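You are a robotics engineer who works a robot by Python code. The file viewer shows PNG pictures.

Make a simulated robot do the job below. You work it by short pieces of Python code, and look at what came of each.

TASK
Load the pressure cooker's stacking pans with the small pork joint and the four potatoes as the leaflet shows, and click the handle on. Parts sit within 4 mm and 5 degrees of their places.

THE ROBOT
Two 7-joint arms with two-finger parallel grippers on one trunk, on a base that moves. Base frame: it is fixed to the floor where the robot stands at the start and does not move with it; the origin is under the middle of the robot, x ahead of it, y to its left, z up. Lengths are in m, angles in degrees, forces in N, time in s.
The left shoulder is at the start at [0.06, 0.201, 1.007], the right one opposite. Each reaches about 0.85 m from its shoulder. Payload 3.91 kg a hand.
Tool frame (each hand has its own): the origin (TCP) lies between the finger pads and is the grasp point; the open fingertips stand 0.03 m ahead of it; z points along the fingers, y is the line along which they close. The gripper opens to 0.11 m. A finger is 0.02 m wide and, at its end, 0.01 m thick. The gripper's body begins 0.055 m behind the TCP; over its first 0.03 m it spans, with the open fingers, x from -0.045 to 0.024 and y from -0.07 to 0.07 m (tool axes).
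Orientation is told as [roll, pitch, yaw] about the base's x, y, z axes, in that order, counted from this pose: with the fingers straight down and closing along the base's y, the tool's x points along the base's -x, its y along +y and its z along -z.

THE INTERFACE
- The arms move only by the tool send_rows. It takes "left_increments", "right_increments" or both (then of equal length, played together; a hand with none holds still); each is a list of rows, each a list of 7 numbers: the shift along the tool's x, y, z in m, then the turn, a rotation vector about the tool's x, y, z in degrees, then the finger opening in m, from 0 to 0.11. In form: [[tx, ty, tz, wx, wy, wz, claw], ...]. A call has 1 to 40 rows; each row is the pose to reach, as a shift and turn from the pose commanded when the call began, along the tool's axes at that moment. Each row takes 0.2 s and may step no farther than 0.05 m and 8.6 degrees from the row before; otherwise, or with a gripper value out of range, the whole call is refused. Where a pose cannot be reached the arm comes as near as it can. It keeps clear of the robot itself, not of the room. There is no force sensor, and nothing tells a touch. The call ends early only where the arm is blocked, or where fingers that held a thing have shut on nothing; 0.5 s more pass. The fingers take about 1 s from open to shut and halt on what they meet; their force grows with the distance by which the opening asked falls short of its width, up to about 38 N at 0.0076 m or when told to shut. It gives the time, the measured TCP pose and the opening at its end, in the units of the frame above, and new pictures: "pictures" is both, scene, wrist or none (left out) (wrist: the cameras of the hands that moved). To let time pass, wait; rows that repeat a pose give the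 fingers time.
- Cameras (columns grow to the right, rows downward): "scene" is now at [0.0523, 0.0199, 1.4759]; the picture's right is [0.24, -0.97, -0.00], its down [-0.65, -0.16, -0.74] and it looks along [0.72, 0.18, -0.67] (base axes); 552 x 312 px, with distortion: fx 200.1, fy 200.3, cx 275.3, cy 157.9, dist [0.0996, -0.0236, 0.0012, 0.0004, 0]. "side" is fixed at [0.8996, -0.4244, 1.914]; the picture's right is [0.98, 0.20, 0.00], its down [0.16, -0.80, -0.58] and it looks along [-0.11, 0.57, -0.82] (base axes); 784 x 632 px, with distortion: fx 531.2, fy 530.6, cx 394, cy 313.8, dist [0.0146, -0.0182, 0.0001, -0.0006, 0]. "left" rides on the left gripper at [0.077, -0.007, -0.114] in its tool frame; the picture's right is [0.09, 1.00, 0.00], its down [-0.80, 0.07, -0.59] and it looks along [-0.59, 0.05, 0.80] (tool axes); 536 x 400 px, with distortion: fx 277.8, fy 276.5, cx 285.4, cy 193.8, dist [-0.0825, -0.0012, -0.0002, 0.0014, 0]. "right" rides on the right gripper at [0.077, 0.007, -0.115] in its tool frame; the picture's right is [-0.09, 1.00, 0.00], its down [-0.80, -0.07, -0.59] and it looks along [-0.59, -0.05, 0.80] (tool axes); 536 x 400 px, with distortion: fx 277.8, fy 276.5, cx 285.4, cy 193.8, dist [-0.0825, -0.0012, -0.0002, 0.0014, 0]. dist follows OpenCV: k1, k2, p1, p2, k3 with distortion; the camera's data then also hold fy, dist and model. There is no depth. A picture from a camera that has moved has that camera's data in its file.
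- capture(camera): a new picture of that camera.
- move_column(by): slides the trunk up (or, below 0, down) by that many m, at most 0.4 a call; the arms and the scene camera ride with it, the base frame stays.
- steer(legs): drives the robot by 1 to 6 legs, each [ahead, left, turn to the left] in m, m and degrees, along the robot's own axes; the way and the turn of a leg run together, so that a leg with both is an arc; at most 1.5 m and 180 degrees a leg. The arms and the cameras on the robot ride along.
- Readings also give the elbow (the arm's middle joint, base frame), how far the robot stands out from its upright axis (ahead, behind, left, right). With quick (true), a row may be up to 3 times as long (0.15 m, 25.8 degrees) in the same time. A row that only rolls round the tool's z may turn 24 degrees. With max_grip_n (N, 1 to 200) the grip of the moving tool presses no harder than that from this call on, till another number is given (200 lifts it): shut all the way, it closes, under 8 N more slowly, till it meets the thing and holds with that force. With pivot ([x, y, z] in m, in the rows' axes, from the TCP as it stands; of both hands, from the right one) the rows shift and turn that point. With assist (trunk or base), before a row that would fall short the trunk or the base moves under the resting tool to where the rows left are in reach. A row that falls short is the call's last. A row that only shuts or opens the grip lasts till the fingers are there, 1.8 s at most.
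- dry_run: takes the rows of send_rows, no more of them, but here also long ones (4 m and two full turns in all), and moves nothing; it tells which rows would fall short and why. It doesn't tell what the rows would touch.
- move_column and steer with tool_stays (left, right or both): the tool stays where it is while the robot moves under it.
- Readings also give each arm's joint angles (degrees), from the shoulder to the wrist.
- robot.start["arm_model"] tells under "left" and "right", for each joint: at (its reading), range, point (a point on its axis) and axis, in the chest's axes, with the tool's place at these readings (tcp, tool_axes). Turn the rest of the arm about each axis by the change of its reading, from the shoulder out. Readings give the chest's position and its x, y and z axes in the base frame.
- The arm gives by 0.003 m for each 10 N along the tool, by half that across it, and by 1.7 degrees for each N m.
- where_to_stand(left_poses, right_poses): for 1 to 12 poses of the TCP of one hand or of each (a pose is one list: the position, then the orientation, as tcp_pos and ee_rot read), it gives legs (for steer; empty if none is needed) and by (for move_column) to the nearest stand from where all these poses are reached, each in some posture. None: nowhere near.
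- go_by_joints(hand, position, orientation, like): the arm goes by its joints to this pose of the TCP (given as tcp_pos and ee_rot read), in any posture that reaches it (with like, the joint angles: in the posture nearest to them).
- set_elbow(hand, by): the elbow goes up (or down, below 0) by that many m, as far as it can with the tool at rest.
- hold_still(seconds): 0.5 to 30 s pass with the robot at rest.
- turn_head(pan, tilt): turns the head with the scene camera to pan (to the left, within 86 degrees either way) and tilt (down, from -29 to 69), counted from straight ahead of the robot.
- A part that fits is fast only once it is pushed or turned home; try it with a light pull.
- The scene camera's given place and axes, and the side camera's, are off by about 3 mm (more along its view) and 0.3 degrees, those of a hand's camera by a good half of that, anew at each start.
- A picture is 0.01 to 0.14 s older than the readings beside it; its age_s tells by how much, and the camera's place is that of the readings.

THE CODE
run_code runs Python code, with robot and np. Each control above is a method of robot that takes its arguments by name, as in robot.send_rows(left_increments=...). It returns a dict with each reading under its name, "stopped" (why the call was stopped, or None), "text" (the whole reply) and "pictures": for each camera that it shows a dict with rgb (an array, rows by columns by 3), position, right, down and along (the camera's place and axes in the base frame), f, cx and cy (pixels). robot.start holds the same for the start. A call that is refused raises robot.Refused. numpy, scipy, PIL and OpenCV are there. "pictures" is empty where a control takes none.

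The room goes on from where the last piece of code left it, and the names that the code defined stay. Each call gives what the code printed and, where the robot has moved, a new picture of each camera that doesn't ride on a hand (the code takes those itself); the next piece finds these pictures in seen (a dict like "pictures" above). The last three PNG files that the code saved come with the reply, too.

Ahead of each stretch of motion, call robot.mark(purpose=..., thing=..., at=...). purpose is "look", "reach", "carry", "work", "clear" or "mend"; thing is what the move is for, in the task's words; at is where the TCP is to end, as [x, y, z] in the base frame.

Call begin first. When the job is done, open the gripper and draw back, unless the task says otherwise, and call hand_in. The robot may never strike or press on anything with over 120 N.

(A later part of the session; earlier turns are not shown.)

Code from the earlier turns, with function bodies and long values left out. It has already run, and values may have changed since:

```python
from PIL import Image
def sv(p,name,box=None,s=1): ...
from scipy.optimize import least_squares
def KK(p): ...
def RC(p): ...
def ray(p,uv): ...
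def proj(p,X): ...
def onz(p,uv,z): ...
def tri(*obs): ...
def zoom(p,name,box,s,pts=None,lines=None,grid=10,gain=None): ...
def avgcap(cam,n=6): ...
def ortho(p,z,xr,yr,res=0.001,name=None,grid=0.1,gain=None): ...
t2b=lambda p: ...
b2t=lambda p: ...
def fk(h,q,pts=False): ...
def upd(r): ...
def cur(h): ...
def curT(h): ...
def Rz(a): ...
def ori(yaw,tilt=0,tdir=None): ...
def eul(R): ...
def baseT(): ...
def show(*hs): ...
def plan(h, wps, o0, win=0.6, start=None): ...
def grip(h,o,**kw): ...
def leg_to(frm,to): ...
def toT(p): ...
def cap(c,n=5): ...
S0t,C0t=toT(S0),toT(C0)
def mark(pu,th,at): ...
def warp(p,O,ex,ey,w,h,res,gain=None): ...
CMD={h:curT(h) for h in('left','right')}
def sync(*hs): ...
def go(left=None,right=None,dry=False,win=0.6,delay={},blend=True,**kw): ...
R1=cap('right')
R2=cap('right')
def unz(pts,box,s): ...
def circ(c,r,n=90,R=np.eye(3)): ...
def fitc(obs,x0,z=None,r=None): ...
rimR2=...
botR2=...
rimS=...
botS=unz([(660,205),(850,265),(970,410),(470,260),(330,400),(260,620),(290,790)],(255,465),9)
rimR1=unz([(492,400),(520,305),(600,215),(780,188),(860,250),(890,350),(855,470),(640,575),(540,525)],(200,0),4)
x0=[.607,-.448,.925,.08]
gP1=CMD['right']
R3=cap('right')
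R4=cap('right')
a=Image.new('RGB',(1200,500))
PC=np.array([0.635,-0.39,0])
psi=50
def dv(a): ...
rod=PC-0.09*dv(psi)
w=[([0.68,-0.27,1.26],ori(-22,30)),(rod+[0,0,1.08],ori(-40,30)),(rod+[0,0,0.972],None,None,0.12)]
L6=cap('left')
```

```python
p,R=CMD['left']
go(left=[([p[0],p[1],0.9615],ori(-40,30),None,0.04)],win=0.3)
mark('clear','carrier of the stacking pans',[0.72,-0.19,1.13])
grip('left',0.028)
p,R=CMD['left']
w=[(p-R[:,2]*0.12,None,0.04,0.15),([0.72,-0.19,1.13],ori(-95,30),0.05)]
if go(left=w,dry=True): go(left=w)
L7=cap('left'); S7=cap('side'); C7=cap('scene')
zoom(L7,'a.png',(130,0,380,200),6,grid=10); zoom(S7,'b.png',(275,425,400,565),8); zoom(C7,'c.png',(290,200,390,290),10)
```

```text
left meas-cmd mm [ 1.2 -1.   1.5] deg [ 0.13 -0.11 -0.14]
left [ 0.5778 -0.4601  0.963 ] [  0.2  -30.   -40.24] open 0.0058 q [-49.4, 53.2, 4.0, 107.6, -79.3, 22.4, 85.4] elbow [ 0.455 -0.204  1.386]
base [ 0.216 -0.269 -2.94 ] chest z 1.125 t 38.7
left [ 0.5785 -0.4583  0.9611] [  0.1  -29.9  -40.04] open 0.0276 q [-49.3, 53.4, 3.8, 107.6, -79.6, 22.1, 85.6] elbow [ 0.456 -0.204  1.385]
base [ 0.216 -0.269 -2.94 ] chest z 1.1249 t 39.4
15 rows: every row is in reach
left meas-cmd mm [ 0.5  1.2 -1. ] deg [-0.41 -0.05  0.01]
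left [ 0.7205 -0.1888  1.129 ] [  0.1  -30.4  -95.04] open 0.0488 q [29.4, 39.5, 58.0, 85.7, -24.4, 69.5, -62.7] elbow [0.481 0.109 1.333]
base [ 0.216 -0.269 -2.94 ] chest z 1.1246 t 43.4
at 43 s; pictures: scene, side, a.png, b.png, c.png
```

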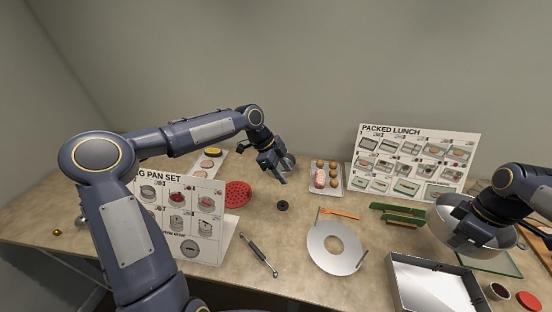

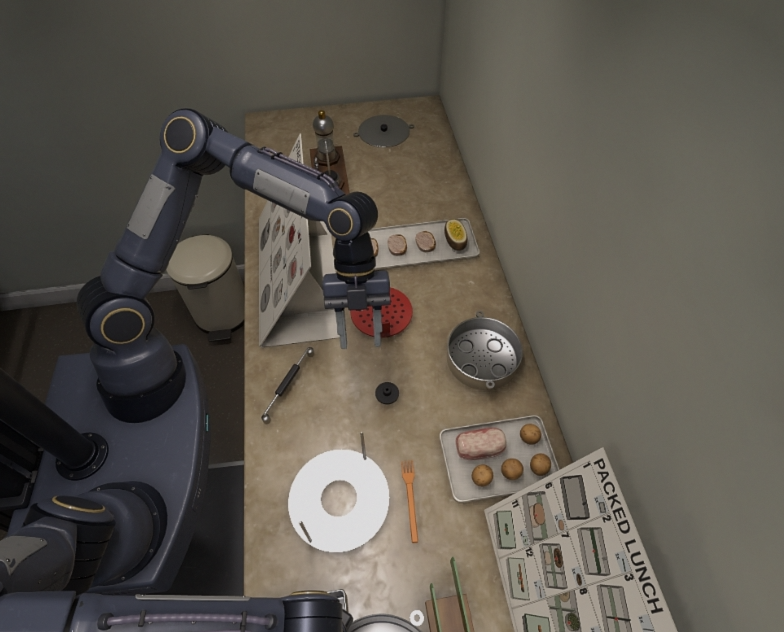

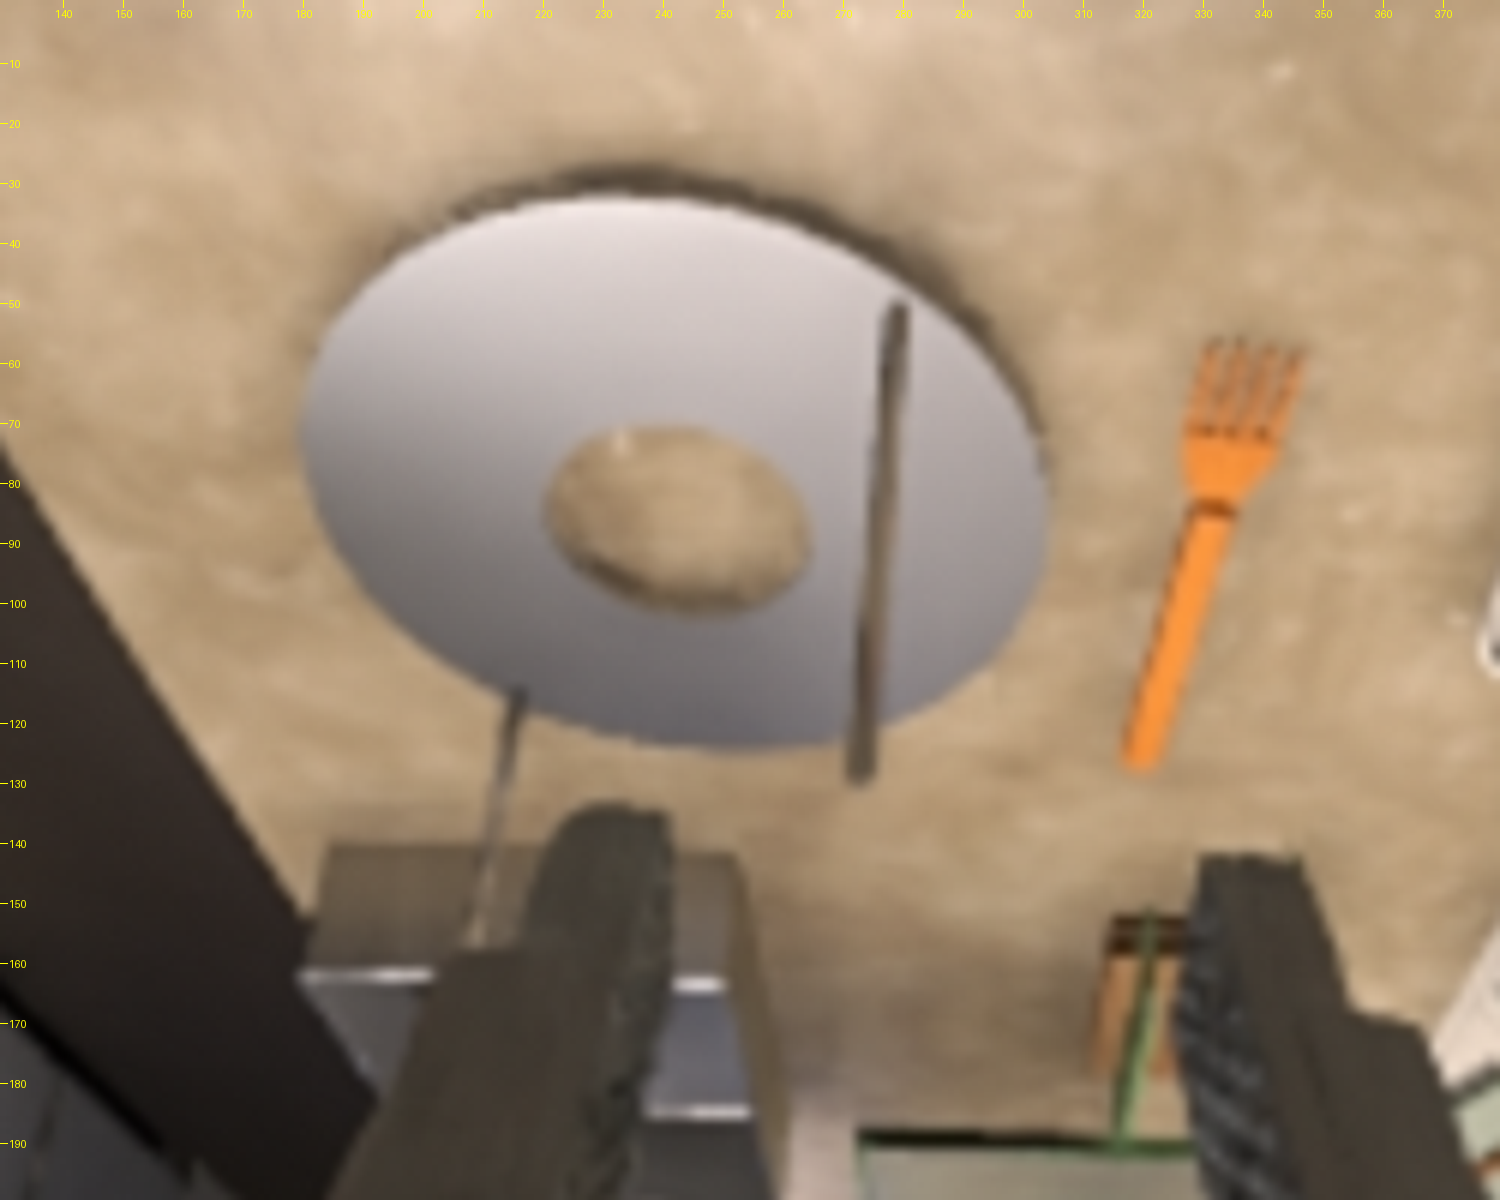

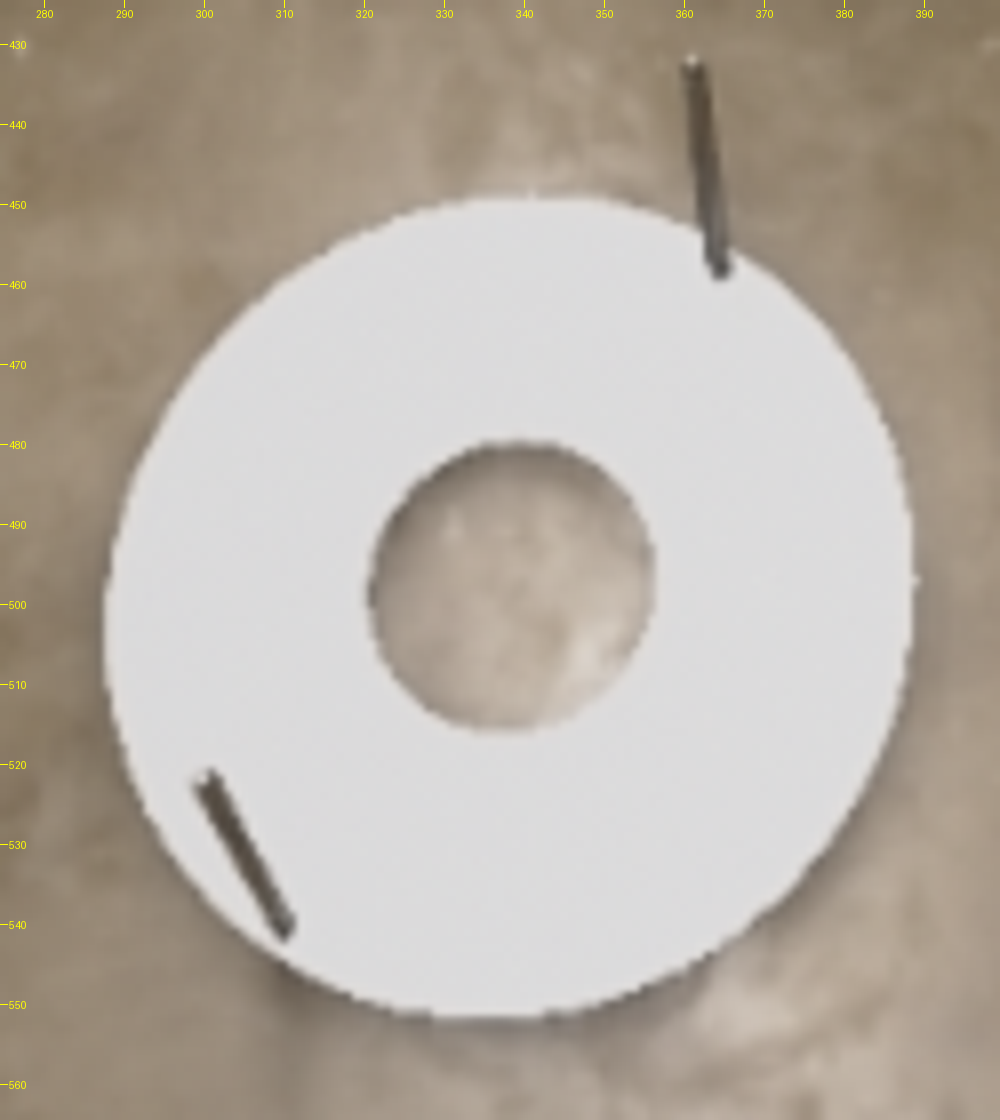

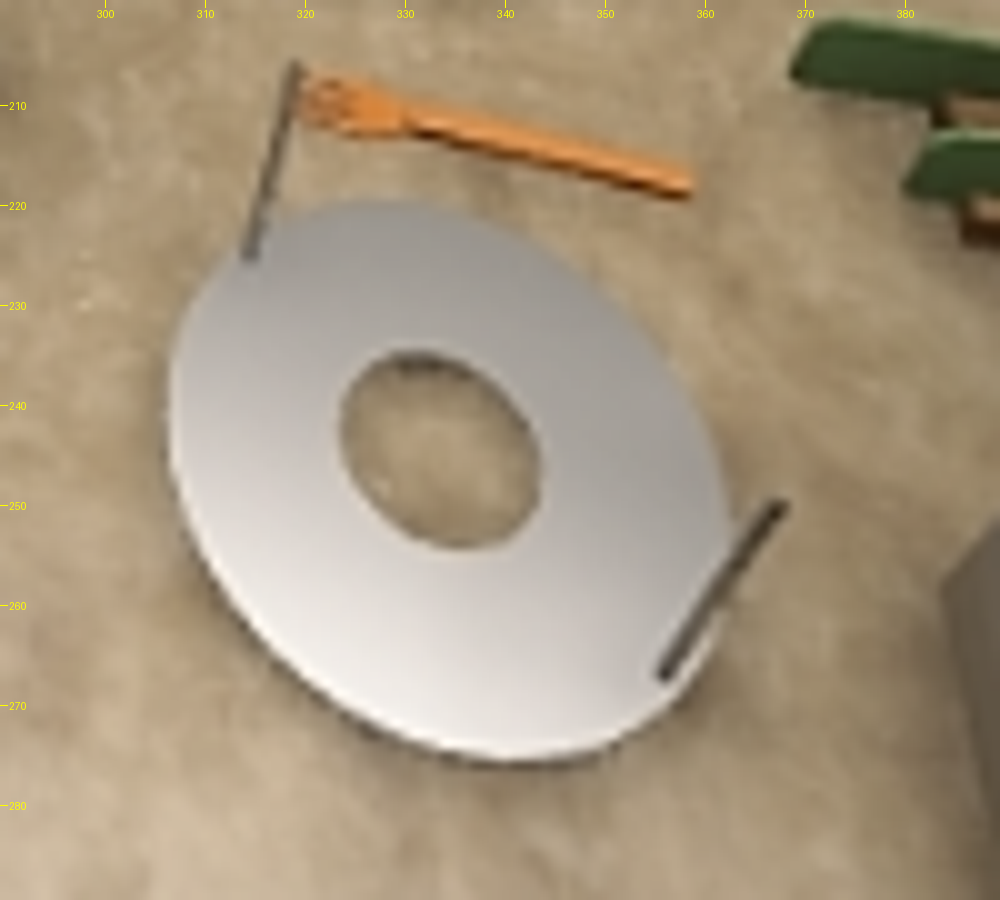

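```python
tF=tri((S7,(361.1,432.3)),(L7,(272.7,129.3)),(C7,(319.0,205.9))); tN=tri((S7,(299.7,521.5)),(C7,(367.7,249.7)))
bF=tri((S7,(364.3,457.9)),(L7,(278.8,51)),(C7,(314.4,225.2))); bN=tri((S7,(309.8,540.4)),(L7,(215.6,115.2)),(C7,(355.9,267)))
print(tF,tN,bF,bN,sep='\n')
tips=onz(S7,[(361.1,432.3),(299.7,521.5)],1.002); print(tips, onz(S7,[(364.3,457.9),(309.8,540.4)],0.870))
F=(tF[0]+bF[0])/2; N=(tN[0]+bN[0])/2; PC=(F+N)/2; PC[2]=0; psi=np.degrees(np.arctan2(*(F-N)[[1,0]])); print(PC,psi,np.linalg.norm(F-N))
t=PC+0.080*dv(psi+90)
mark('carry','lower stacking pan',t+[0,0,.923])
w=[(t+[0,0,1.085],ori(psi)),(t+[0,0,1.062],None,None,0.08)]
if go(right=w,dry=True): go(right=w)
L8=cap('left'); S8=cap('side'); R8=cap('right'); C8=cap('scene')
zoom(L8,'a.png',(130,50,380,230),5,grid=10); zoom(S8,'b.png',(275,400,400,545),8); zoom(R8,'c.png',(0,0,200,120),6)
```

```text
(array([ 0.6975, -0.3248,  0.9988]), [array([ 0.7, -0.6]), array([-0.1,  0.7]), array([0. , 0.5])])
(array([ 0.5781, -0.4636,  1.0006]), [array([ 0.4, -0.6]), array([0.3, 0.4])])
(array([ 0.6978, -0.3247,  0.869 ]), [array([ 0.9, -0.8]), array([0.2, 1.1]), array([-0. ,  0.7])])
(array([ 0.5788, -0.4637,  0.868 ]), [array([ 1., -1.]), array([0.2, 0.6]), array([0.3, 1. ])])
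[[ 0.696  -0.327   1.002 ]
 [ 0.5775 -0.4648  1.002 ]] [[ 0.6959 -0.3265  0.87  ]
 [ 0.577  -0.4656  0.87  ]]
[ 0.6381 -0.3942  0.    ] 49.35794127255261 0.18302042468902197
13 rows: every row is in reach
right meas-cmd mm [ 1.1 -0.7 -0.8] deg [-0.14 -0.01  0.2 ]
right [ 0.5785 -0.3428  1.0612] [-0.1   0.1  49.56] open 0.0034 q [-11.9, 26.5, 24.5, 111.8, -31.7, 60.2, 2.9] elbow [ 0.409 -0.555  1.422]
base [ 0.216 -0.269 -2.94 ] chest z 1.1255 t 47.2
at 47 s; pictures: scene, side, a.png, b.png, c.png
```

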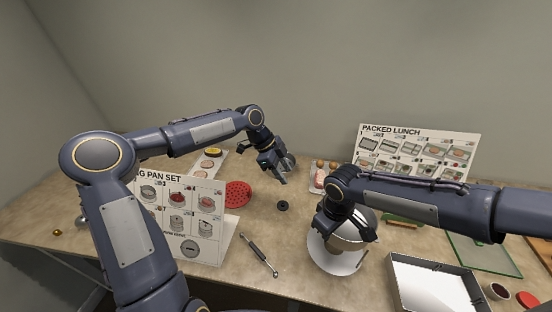

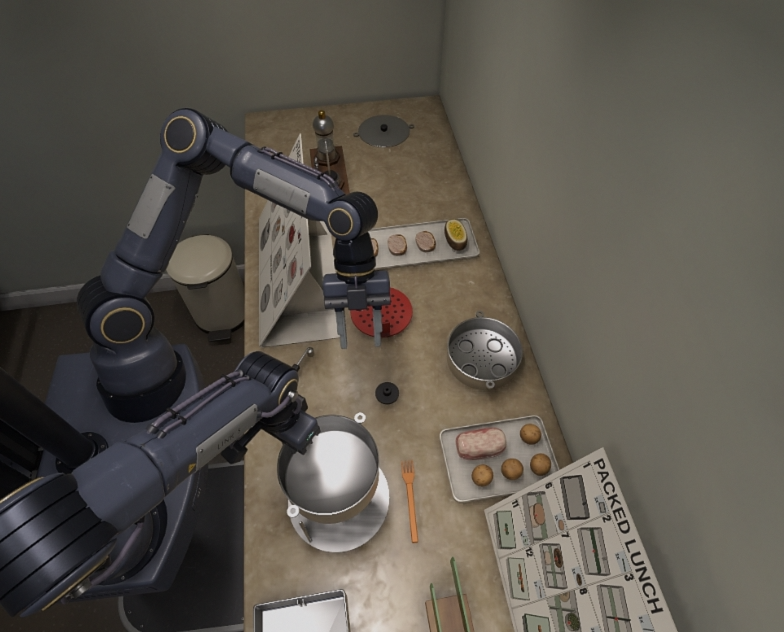

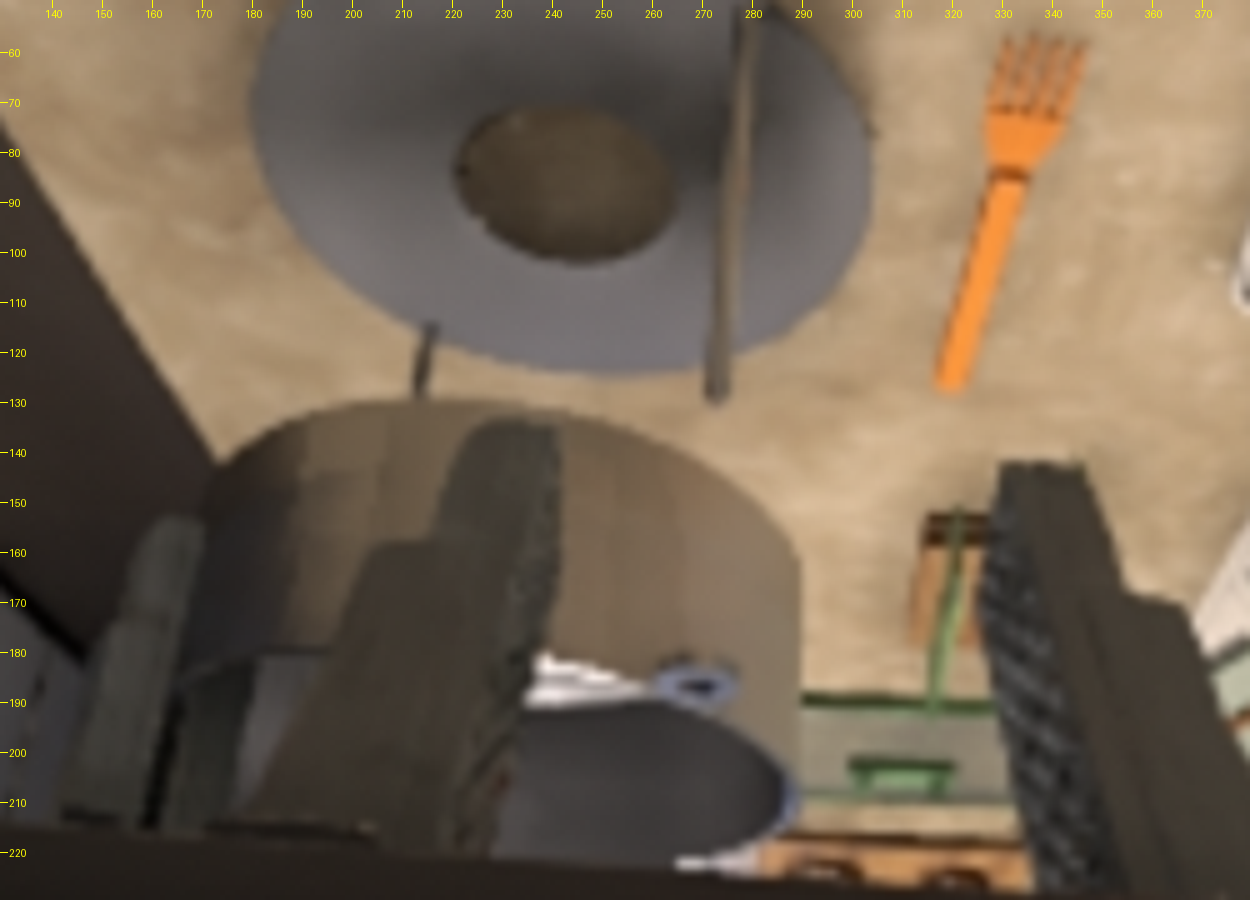

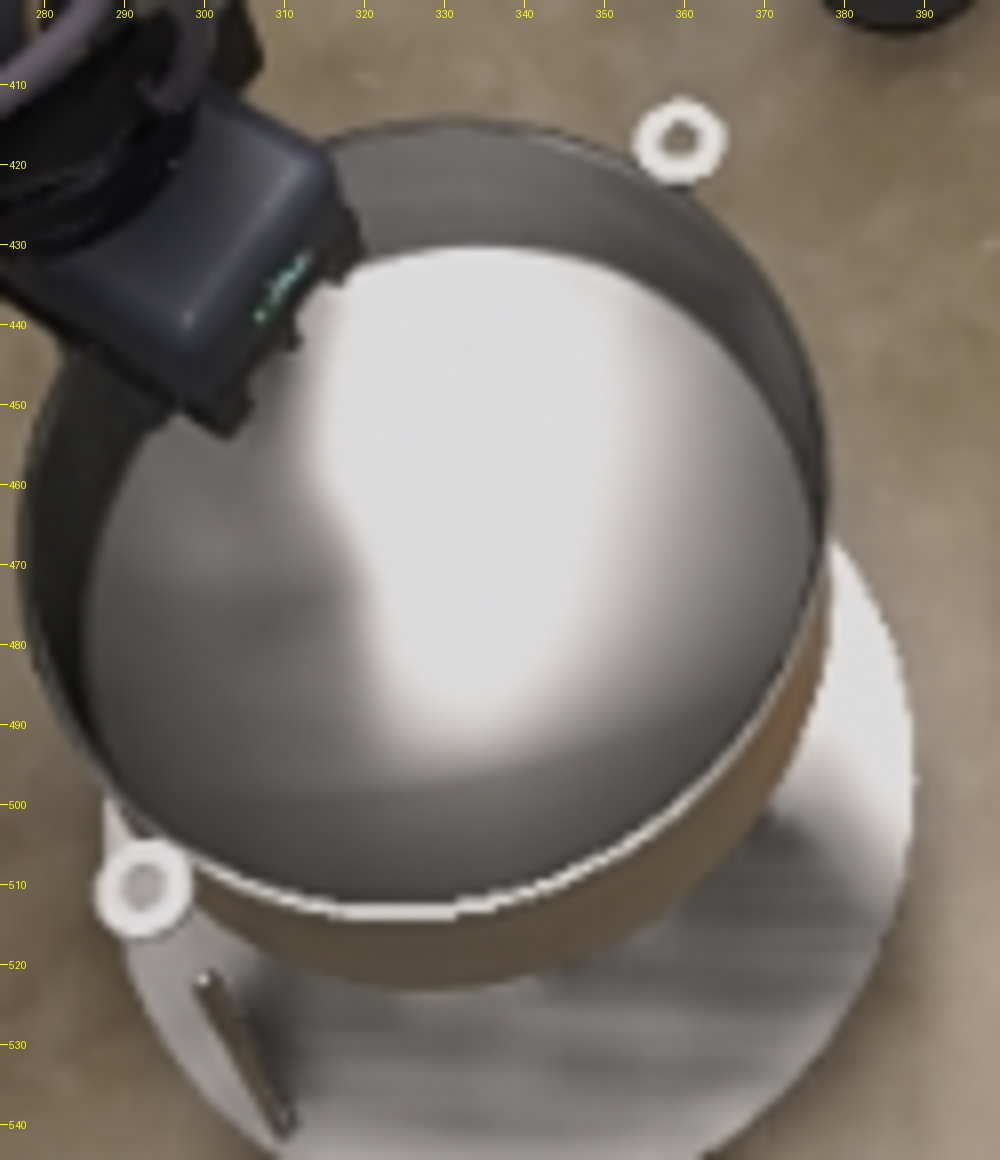

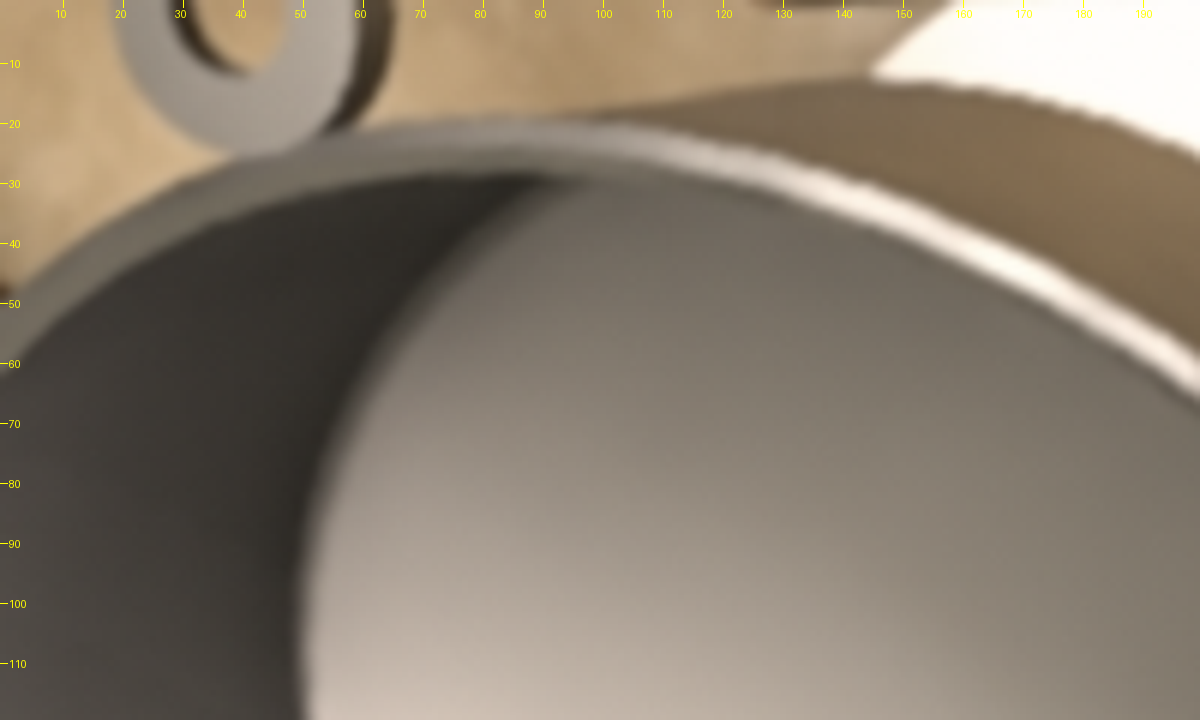

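```python
tF2=tri((S7,(361.1,432.3)),(L7,(272.7,129.3))); print('tip',tF2)
eF=tri((S8,(359.5,417.0)),(L8,(268.7,186.6))); print('eye',eF)
print('tips',onz(S7,[(361.1,432.3),(299.7,521.5)],tF2[0][2]))
print('eyes',onz(S8,[(359.5,417.0),(292.5,510.4)],eF[0][2]))
print('eyeN',tri((S8,(292.5,510.4)),(R8,(37.5,0.5))))
print(CMD['right'][0])
```

```text
tip (array([ 0.6968, -0.3252,  0.9976]), [array([ 0.4, -0. ]), array([-0.7, -0. ])])
eye (array([ 0.6974, -0.3268,  1.0677]), [array([ 0.4, -0. ]), array([-0.7, -0. ])])
tips [[ 0.696  -0.3251  0.9976]
 [ 0.5769 -0.4636  0.9976]]
eyes [[ 0.6966 -0.3267  1.0677]
 [ 0.5759 -0.4644  1.0677]]
eyeN (array([ 0.5781, -0.4632,  1.069 ]), [array([ 1.3, -1.3]), array([-0.6, -7.4])])
[ 0.5778 -0.3424  1.0617]
at 47 s; pictures: none, as the robot has not moved
```

```python
def adj(h,c,d,a):
    p,R=CMD[h]; c=np.array([c[0],c[1],p[2]]); return c+Rz(a)@(p-c)+np.array(d),Rz(a)@R
def corr(eyes,tips):
    d=(tips-eyes).mean(0); d[2]=0; an=lambda q:np.degrees(np.arctan2(*(q[0]-q[1])[[1,0]])); return eyes.mean(0),d,an(tips)-an(eyes)
TIPS=onz(S7,[(361.1,432.3),(299.7,521.5)],tF2[0][2])
c=corr(onz(S8,[(359.5,417.0),(292.5,510.4)],eF[0][2]),TIPS); print(c)
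p,R=adj('right',*c)
go(right=[(p+[0,0,-0.061],R,None,0.08)],blend=False)
L9=cap('left'); S9=cap('side'); R9=cap('right')
def pair(ims,name):
    a=Image.new('RGB',(sum(i.width+6 for i in ims),max(i.height for i in ims)));x=0
    for i in ims: a.paste(i,(x,0)); x+=i.width+6
    a.save(name)
def vline(p,X,a=-0.02,b=0.03): return proj(p,[X+[0,0,a],X+[0,0,b]])
zoom(L9,'a.png',(245,110,305,160),16,grid=5,lines=[vline(L9,tF2[0])+[.7,0]])
pair([zoom(S9,None,(346,415,376,445),24,grid=5,pts=proj(S9,TIPS+[0,0,.009])),zoom(S9,None,(284,505,314,535),24,grid=5,pts=proj(S9,TIPS+[0,0,.009]))],'b.png')
zoom(R9,'c.png',(0,0,140,70),8)
```

```text
(array([ 0.6363, -0.3956,  1.0677]), array([0.0002, 0.0012, 0.    ]), np.float64(0.5632706832659338))
right meas-cmd mm [ 0.6 -1.7  0. ] deg [ 0.27 -0.19 -0.02]
right [ 0.5782 -0.3434  1.0007] [-0.   -0.3  49.96] open 0.0034 q [-11.9, 33.0, 20.4, 116.1, -38.0, 49.9, 6.8] elbow [ 0.44  -0.546  1.405]
base [ 0.216 -0.269 -2.94 ] chest z 1.1255 t 48.9
at 49 s; pictures: scene, side, a.png, b.png, c.png
```

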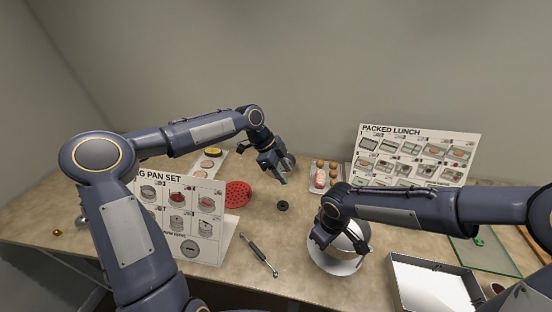

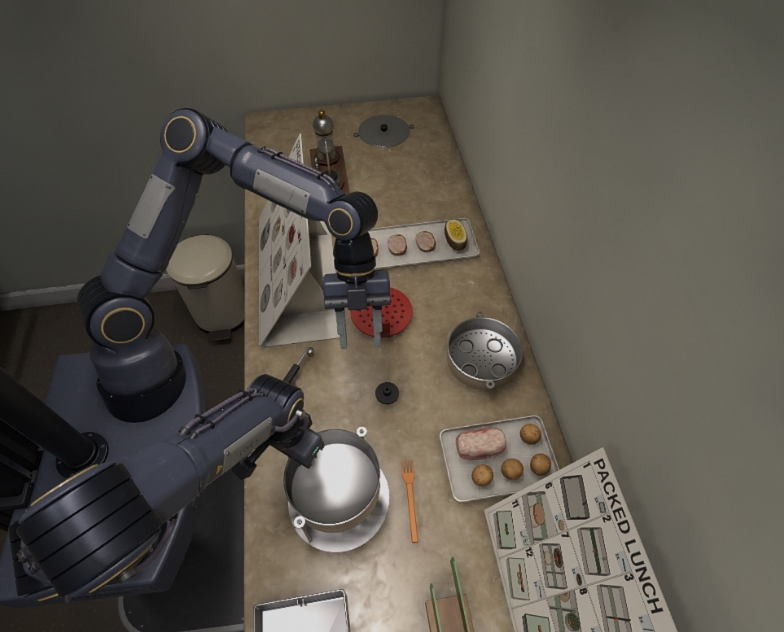

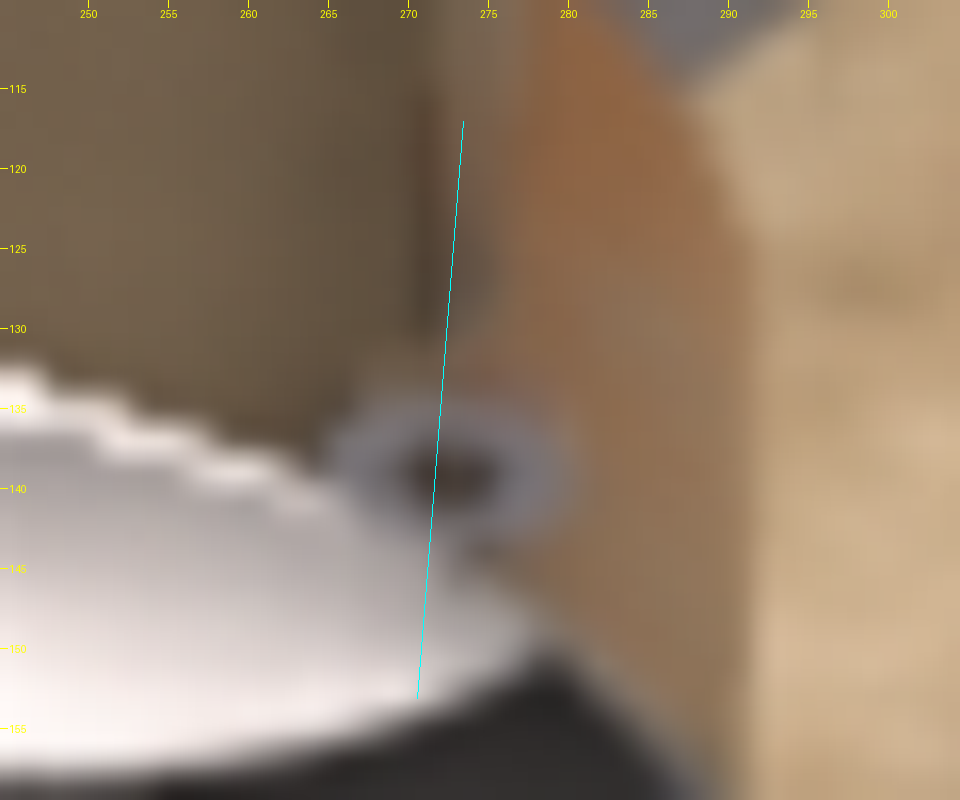

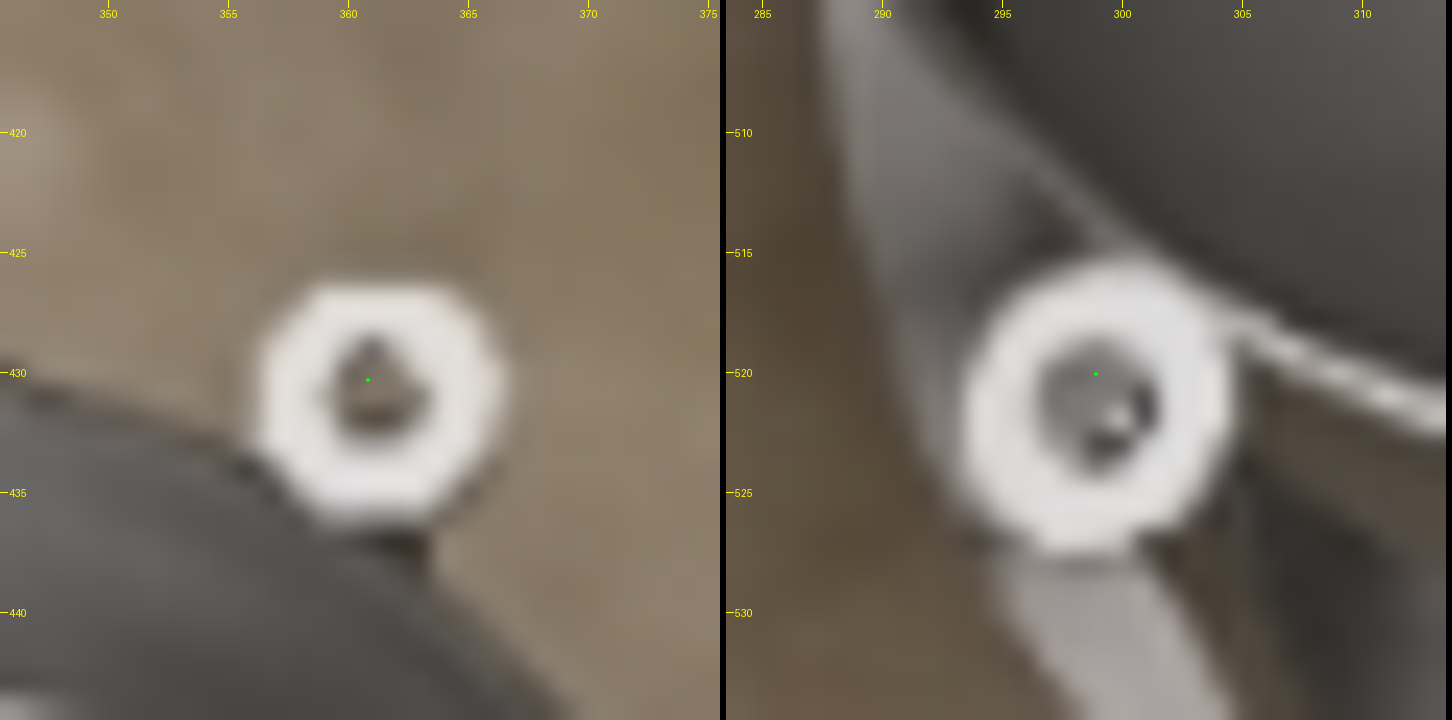

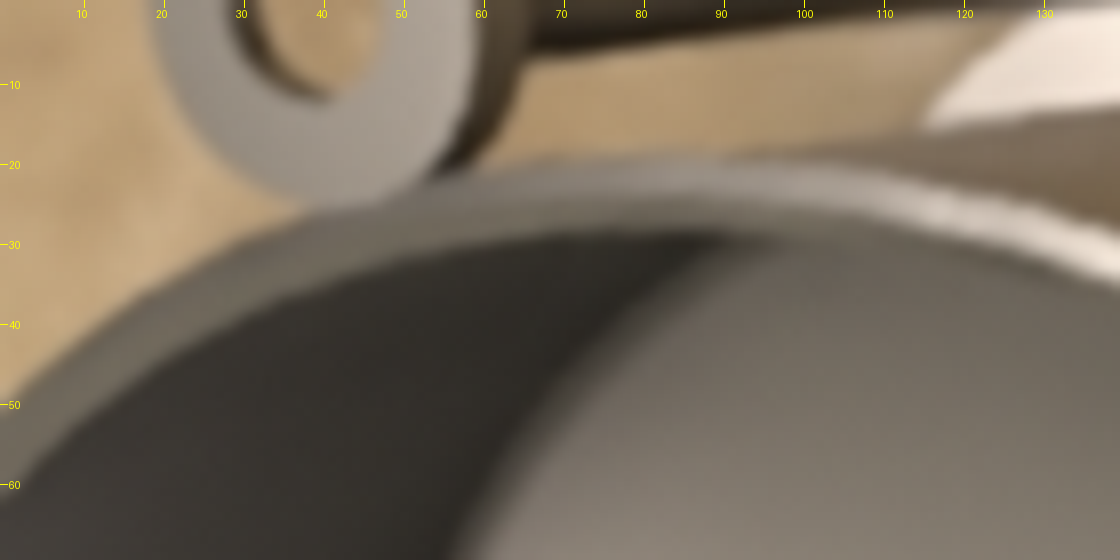

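```python
eF=tri((S9,(361.3,431.2)),(L9,(272.8,138.7))); print(eF)
TIPS=onz(S7,[(361.1,432.3),(299.8,521.7)],tF2[0][2])
c=corr(onz(S9,[(361.3,431.2),(298.9,521.4)],eF[0][2]),TIPS); print(c)
p,R=adj('right',*c)
go(right=[(p+[0,0,-0.001],R,None,0.008),(p+[0,0,-0.022],None,None,0.025)],blend=False,win=0.3)
L9=cap('left'); S9=cap('side'); R9=cap('right')
pair([zoom(L9,None,(245,100,305,150),10,grid=5,lines=[vline(L9,tF2[0])+[.7,0]]),zoom(R9,None,(0,0,140,70),6)],'a.png')
pair([zoom(S9,None,(346,420,376,450),18,grid=5,pts=proj(S9,TIPS)),zoom(S9,None,(284,510,314,540),18,grid=5,pts=proj(S9,TIPS))],'b.png')
```

```text
(array([ 0.6976, -0.3271,  1.0069]), [array([ 0.6, -0. ]), array([-0.9, -0. ])])
(array([ 0.6367, -0.3964,  1.0069]), array([-0.0002,  0.0019,  0.    ]), np.float64(0.21497659387888746))
right meas-cmd mm [ 1.   0.4 -1.4] deg [ 0.27 -0.19 -0.24]
right [ 0.5782 -0.3397  0.9773] [-0.   -0.3  49.96] open 0.0034 q [-12.7, 36.2, 18.5, 116.7, -40.8, 46.4, 9.2] elbow [ 0.457 -0.536  1.396]
base [ 0.216 -0.269 -2.94 ] chest z 1.1255 t 50.7
at 51 s; pictures: scene, side, a.png, b.png
```

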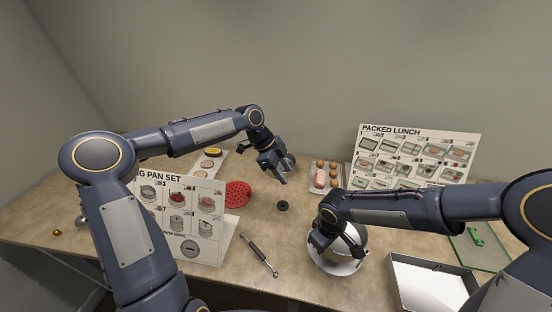

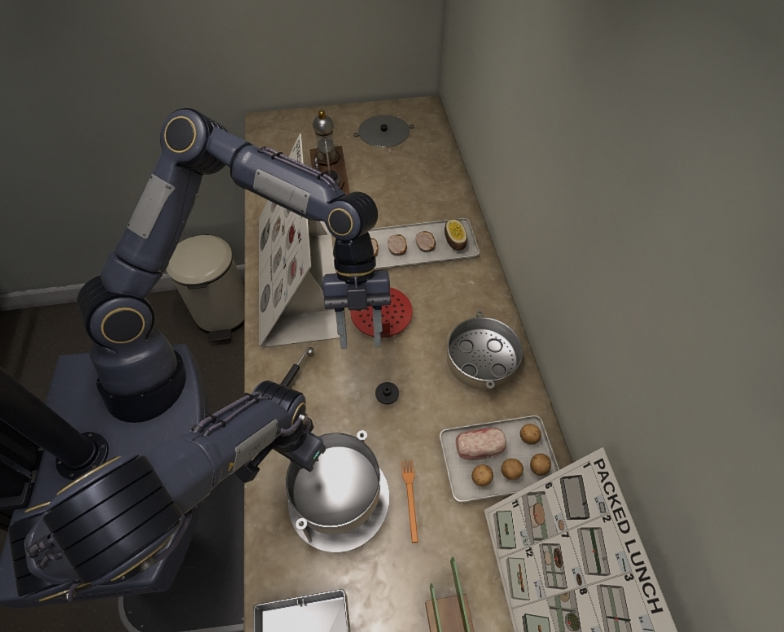

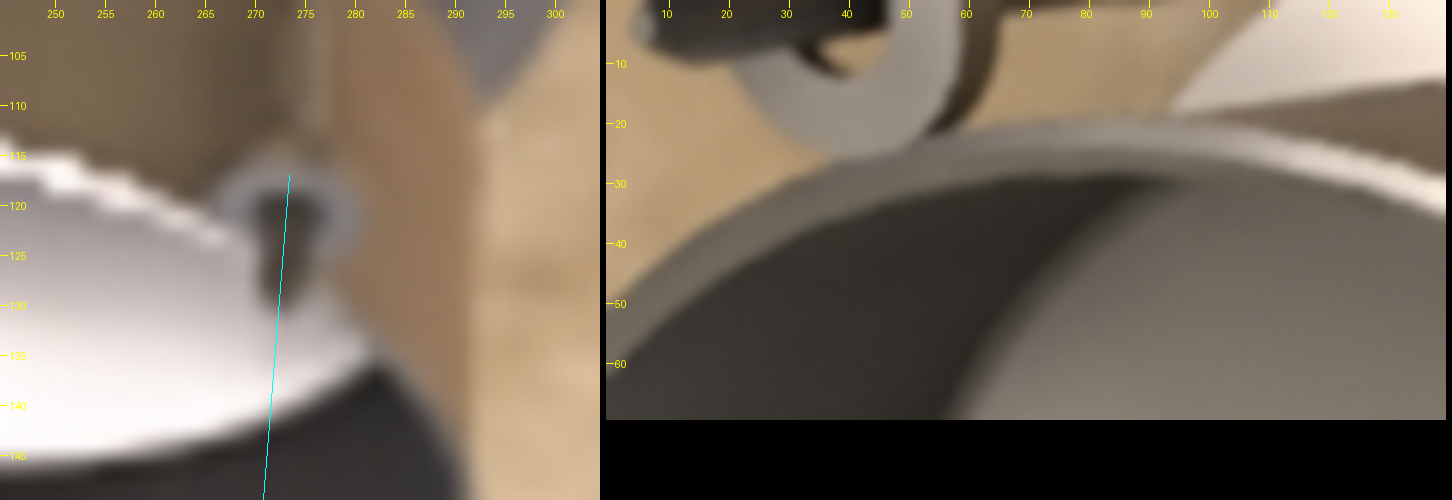

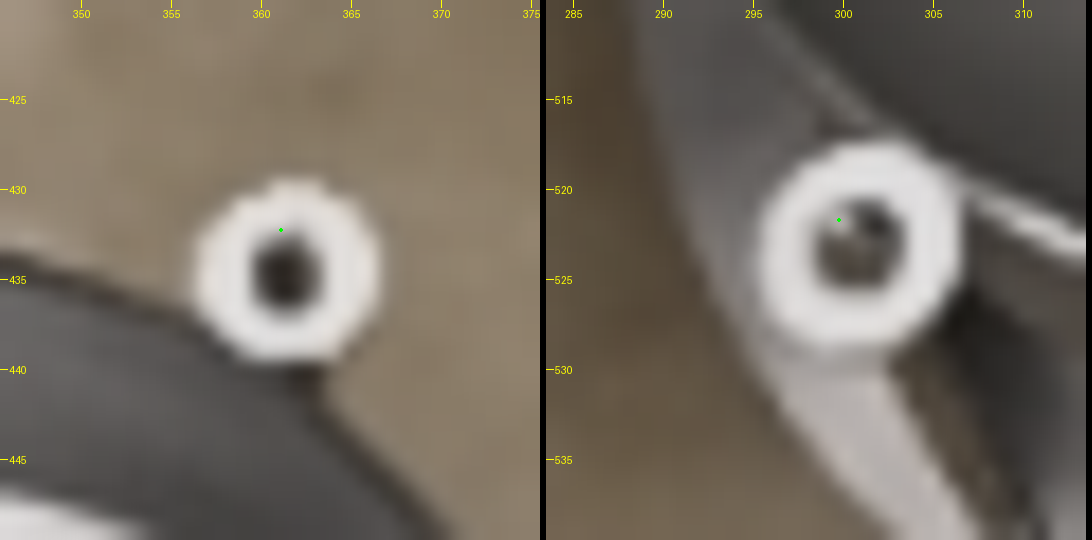

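```python
p,R=CMD['right']
go(right=[([p[0],p[1],0.932],None,None,0.07),([p[0],p[1],0.9205],None,None,0.03)],blend=False,win=0.4)
S10=cap('side');L10=cap('left')
mark('clear','lower stacking pan',[0.62,-0.66,1.15])
grip('right',0.022)
mark('reach','red trivet',[0.78,-0.028,0.915])
wr=[([p[0],p[1],1.08],None,0.04,0.17),([0.62,-0.66,1.15],ori(-15),0.08)]
wl=[([0.785,-0.10,1.12],ori(-92,12),0.045),([0.78,-0.025,1.03],ori(-90),0.04,0.15)]
if go(left=wl,right=wr,dry=True): go(left=wl,right=wr)
L11=cap('left');S11=cap('side');C11=cap('scene')
zoom(L11,'a.png',(170,0,400,200),6); zoom(S11,'b.png',(275,425,400,565),7); zoom(C7,'c.png',(215,170,265,220),18,grid=5)
```

```text
right meas-cmd mm [ 0.7 -0.1  4. ] deg [-0.09 -0.15 -0.24]
right [ 0.5779 -0.3402  0.9245] [-0.2  -0.   49.96] open 0.0034 q [-14.4, 43.9, 12.7, 117.6, -47.8, 38.1, 14.5] elbow [ 0.49  -0.514  1.375]
base [ 0.216 -0.269 -2.94 ] chest z 1.1258 t 52.5
right [ 0.5779 -0.3393  0.921 ] [-0.2  -0.   49.96] open 0.0222 q [-14.6, 44.5, 12.4, 117.6, -48.1, 37.7, 14.8] elbow [ 0.493 -0.511  1.373]
base [ 0.216 -0.269 -2.94 ] chest z 1.1255 t 53.5
17 rows: every row is in reach
left meas-cmd mm [ 0.9 -0.9 -1. ] deg [ 0.    0.1  -0.04]
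right meas-cmd mm [-0.3  0.  -1.5] deg [0.12 0.07 0.06]
left [ 0.7809 -0.0259  1.029 ] [ -0.1   -0.   -90.04] open 0.0402 q [26.6, 44.3, 39.7, 77.5, -48.7, 74.9, -65.2] elbow [0.506 0.102 1.318]
right [ 0.6197 -0.66    1.1485] [  0.1    0.1  -14.94] open 0.0802 q [13.9, 10.9, 1.7, 90.1, -20.4, 75.5, 4.5] elbow [ 0.324 -0.607  1.434]
base [ 0.216 -0.269 -2.94 ] chest z 1.1253 t 57.8
at 58 s; pictures: scene, side, a.png, b.png, c.png
```

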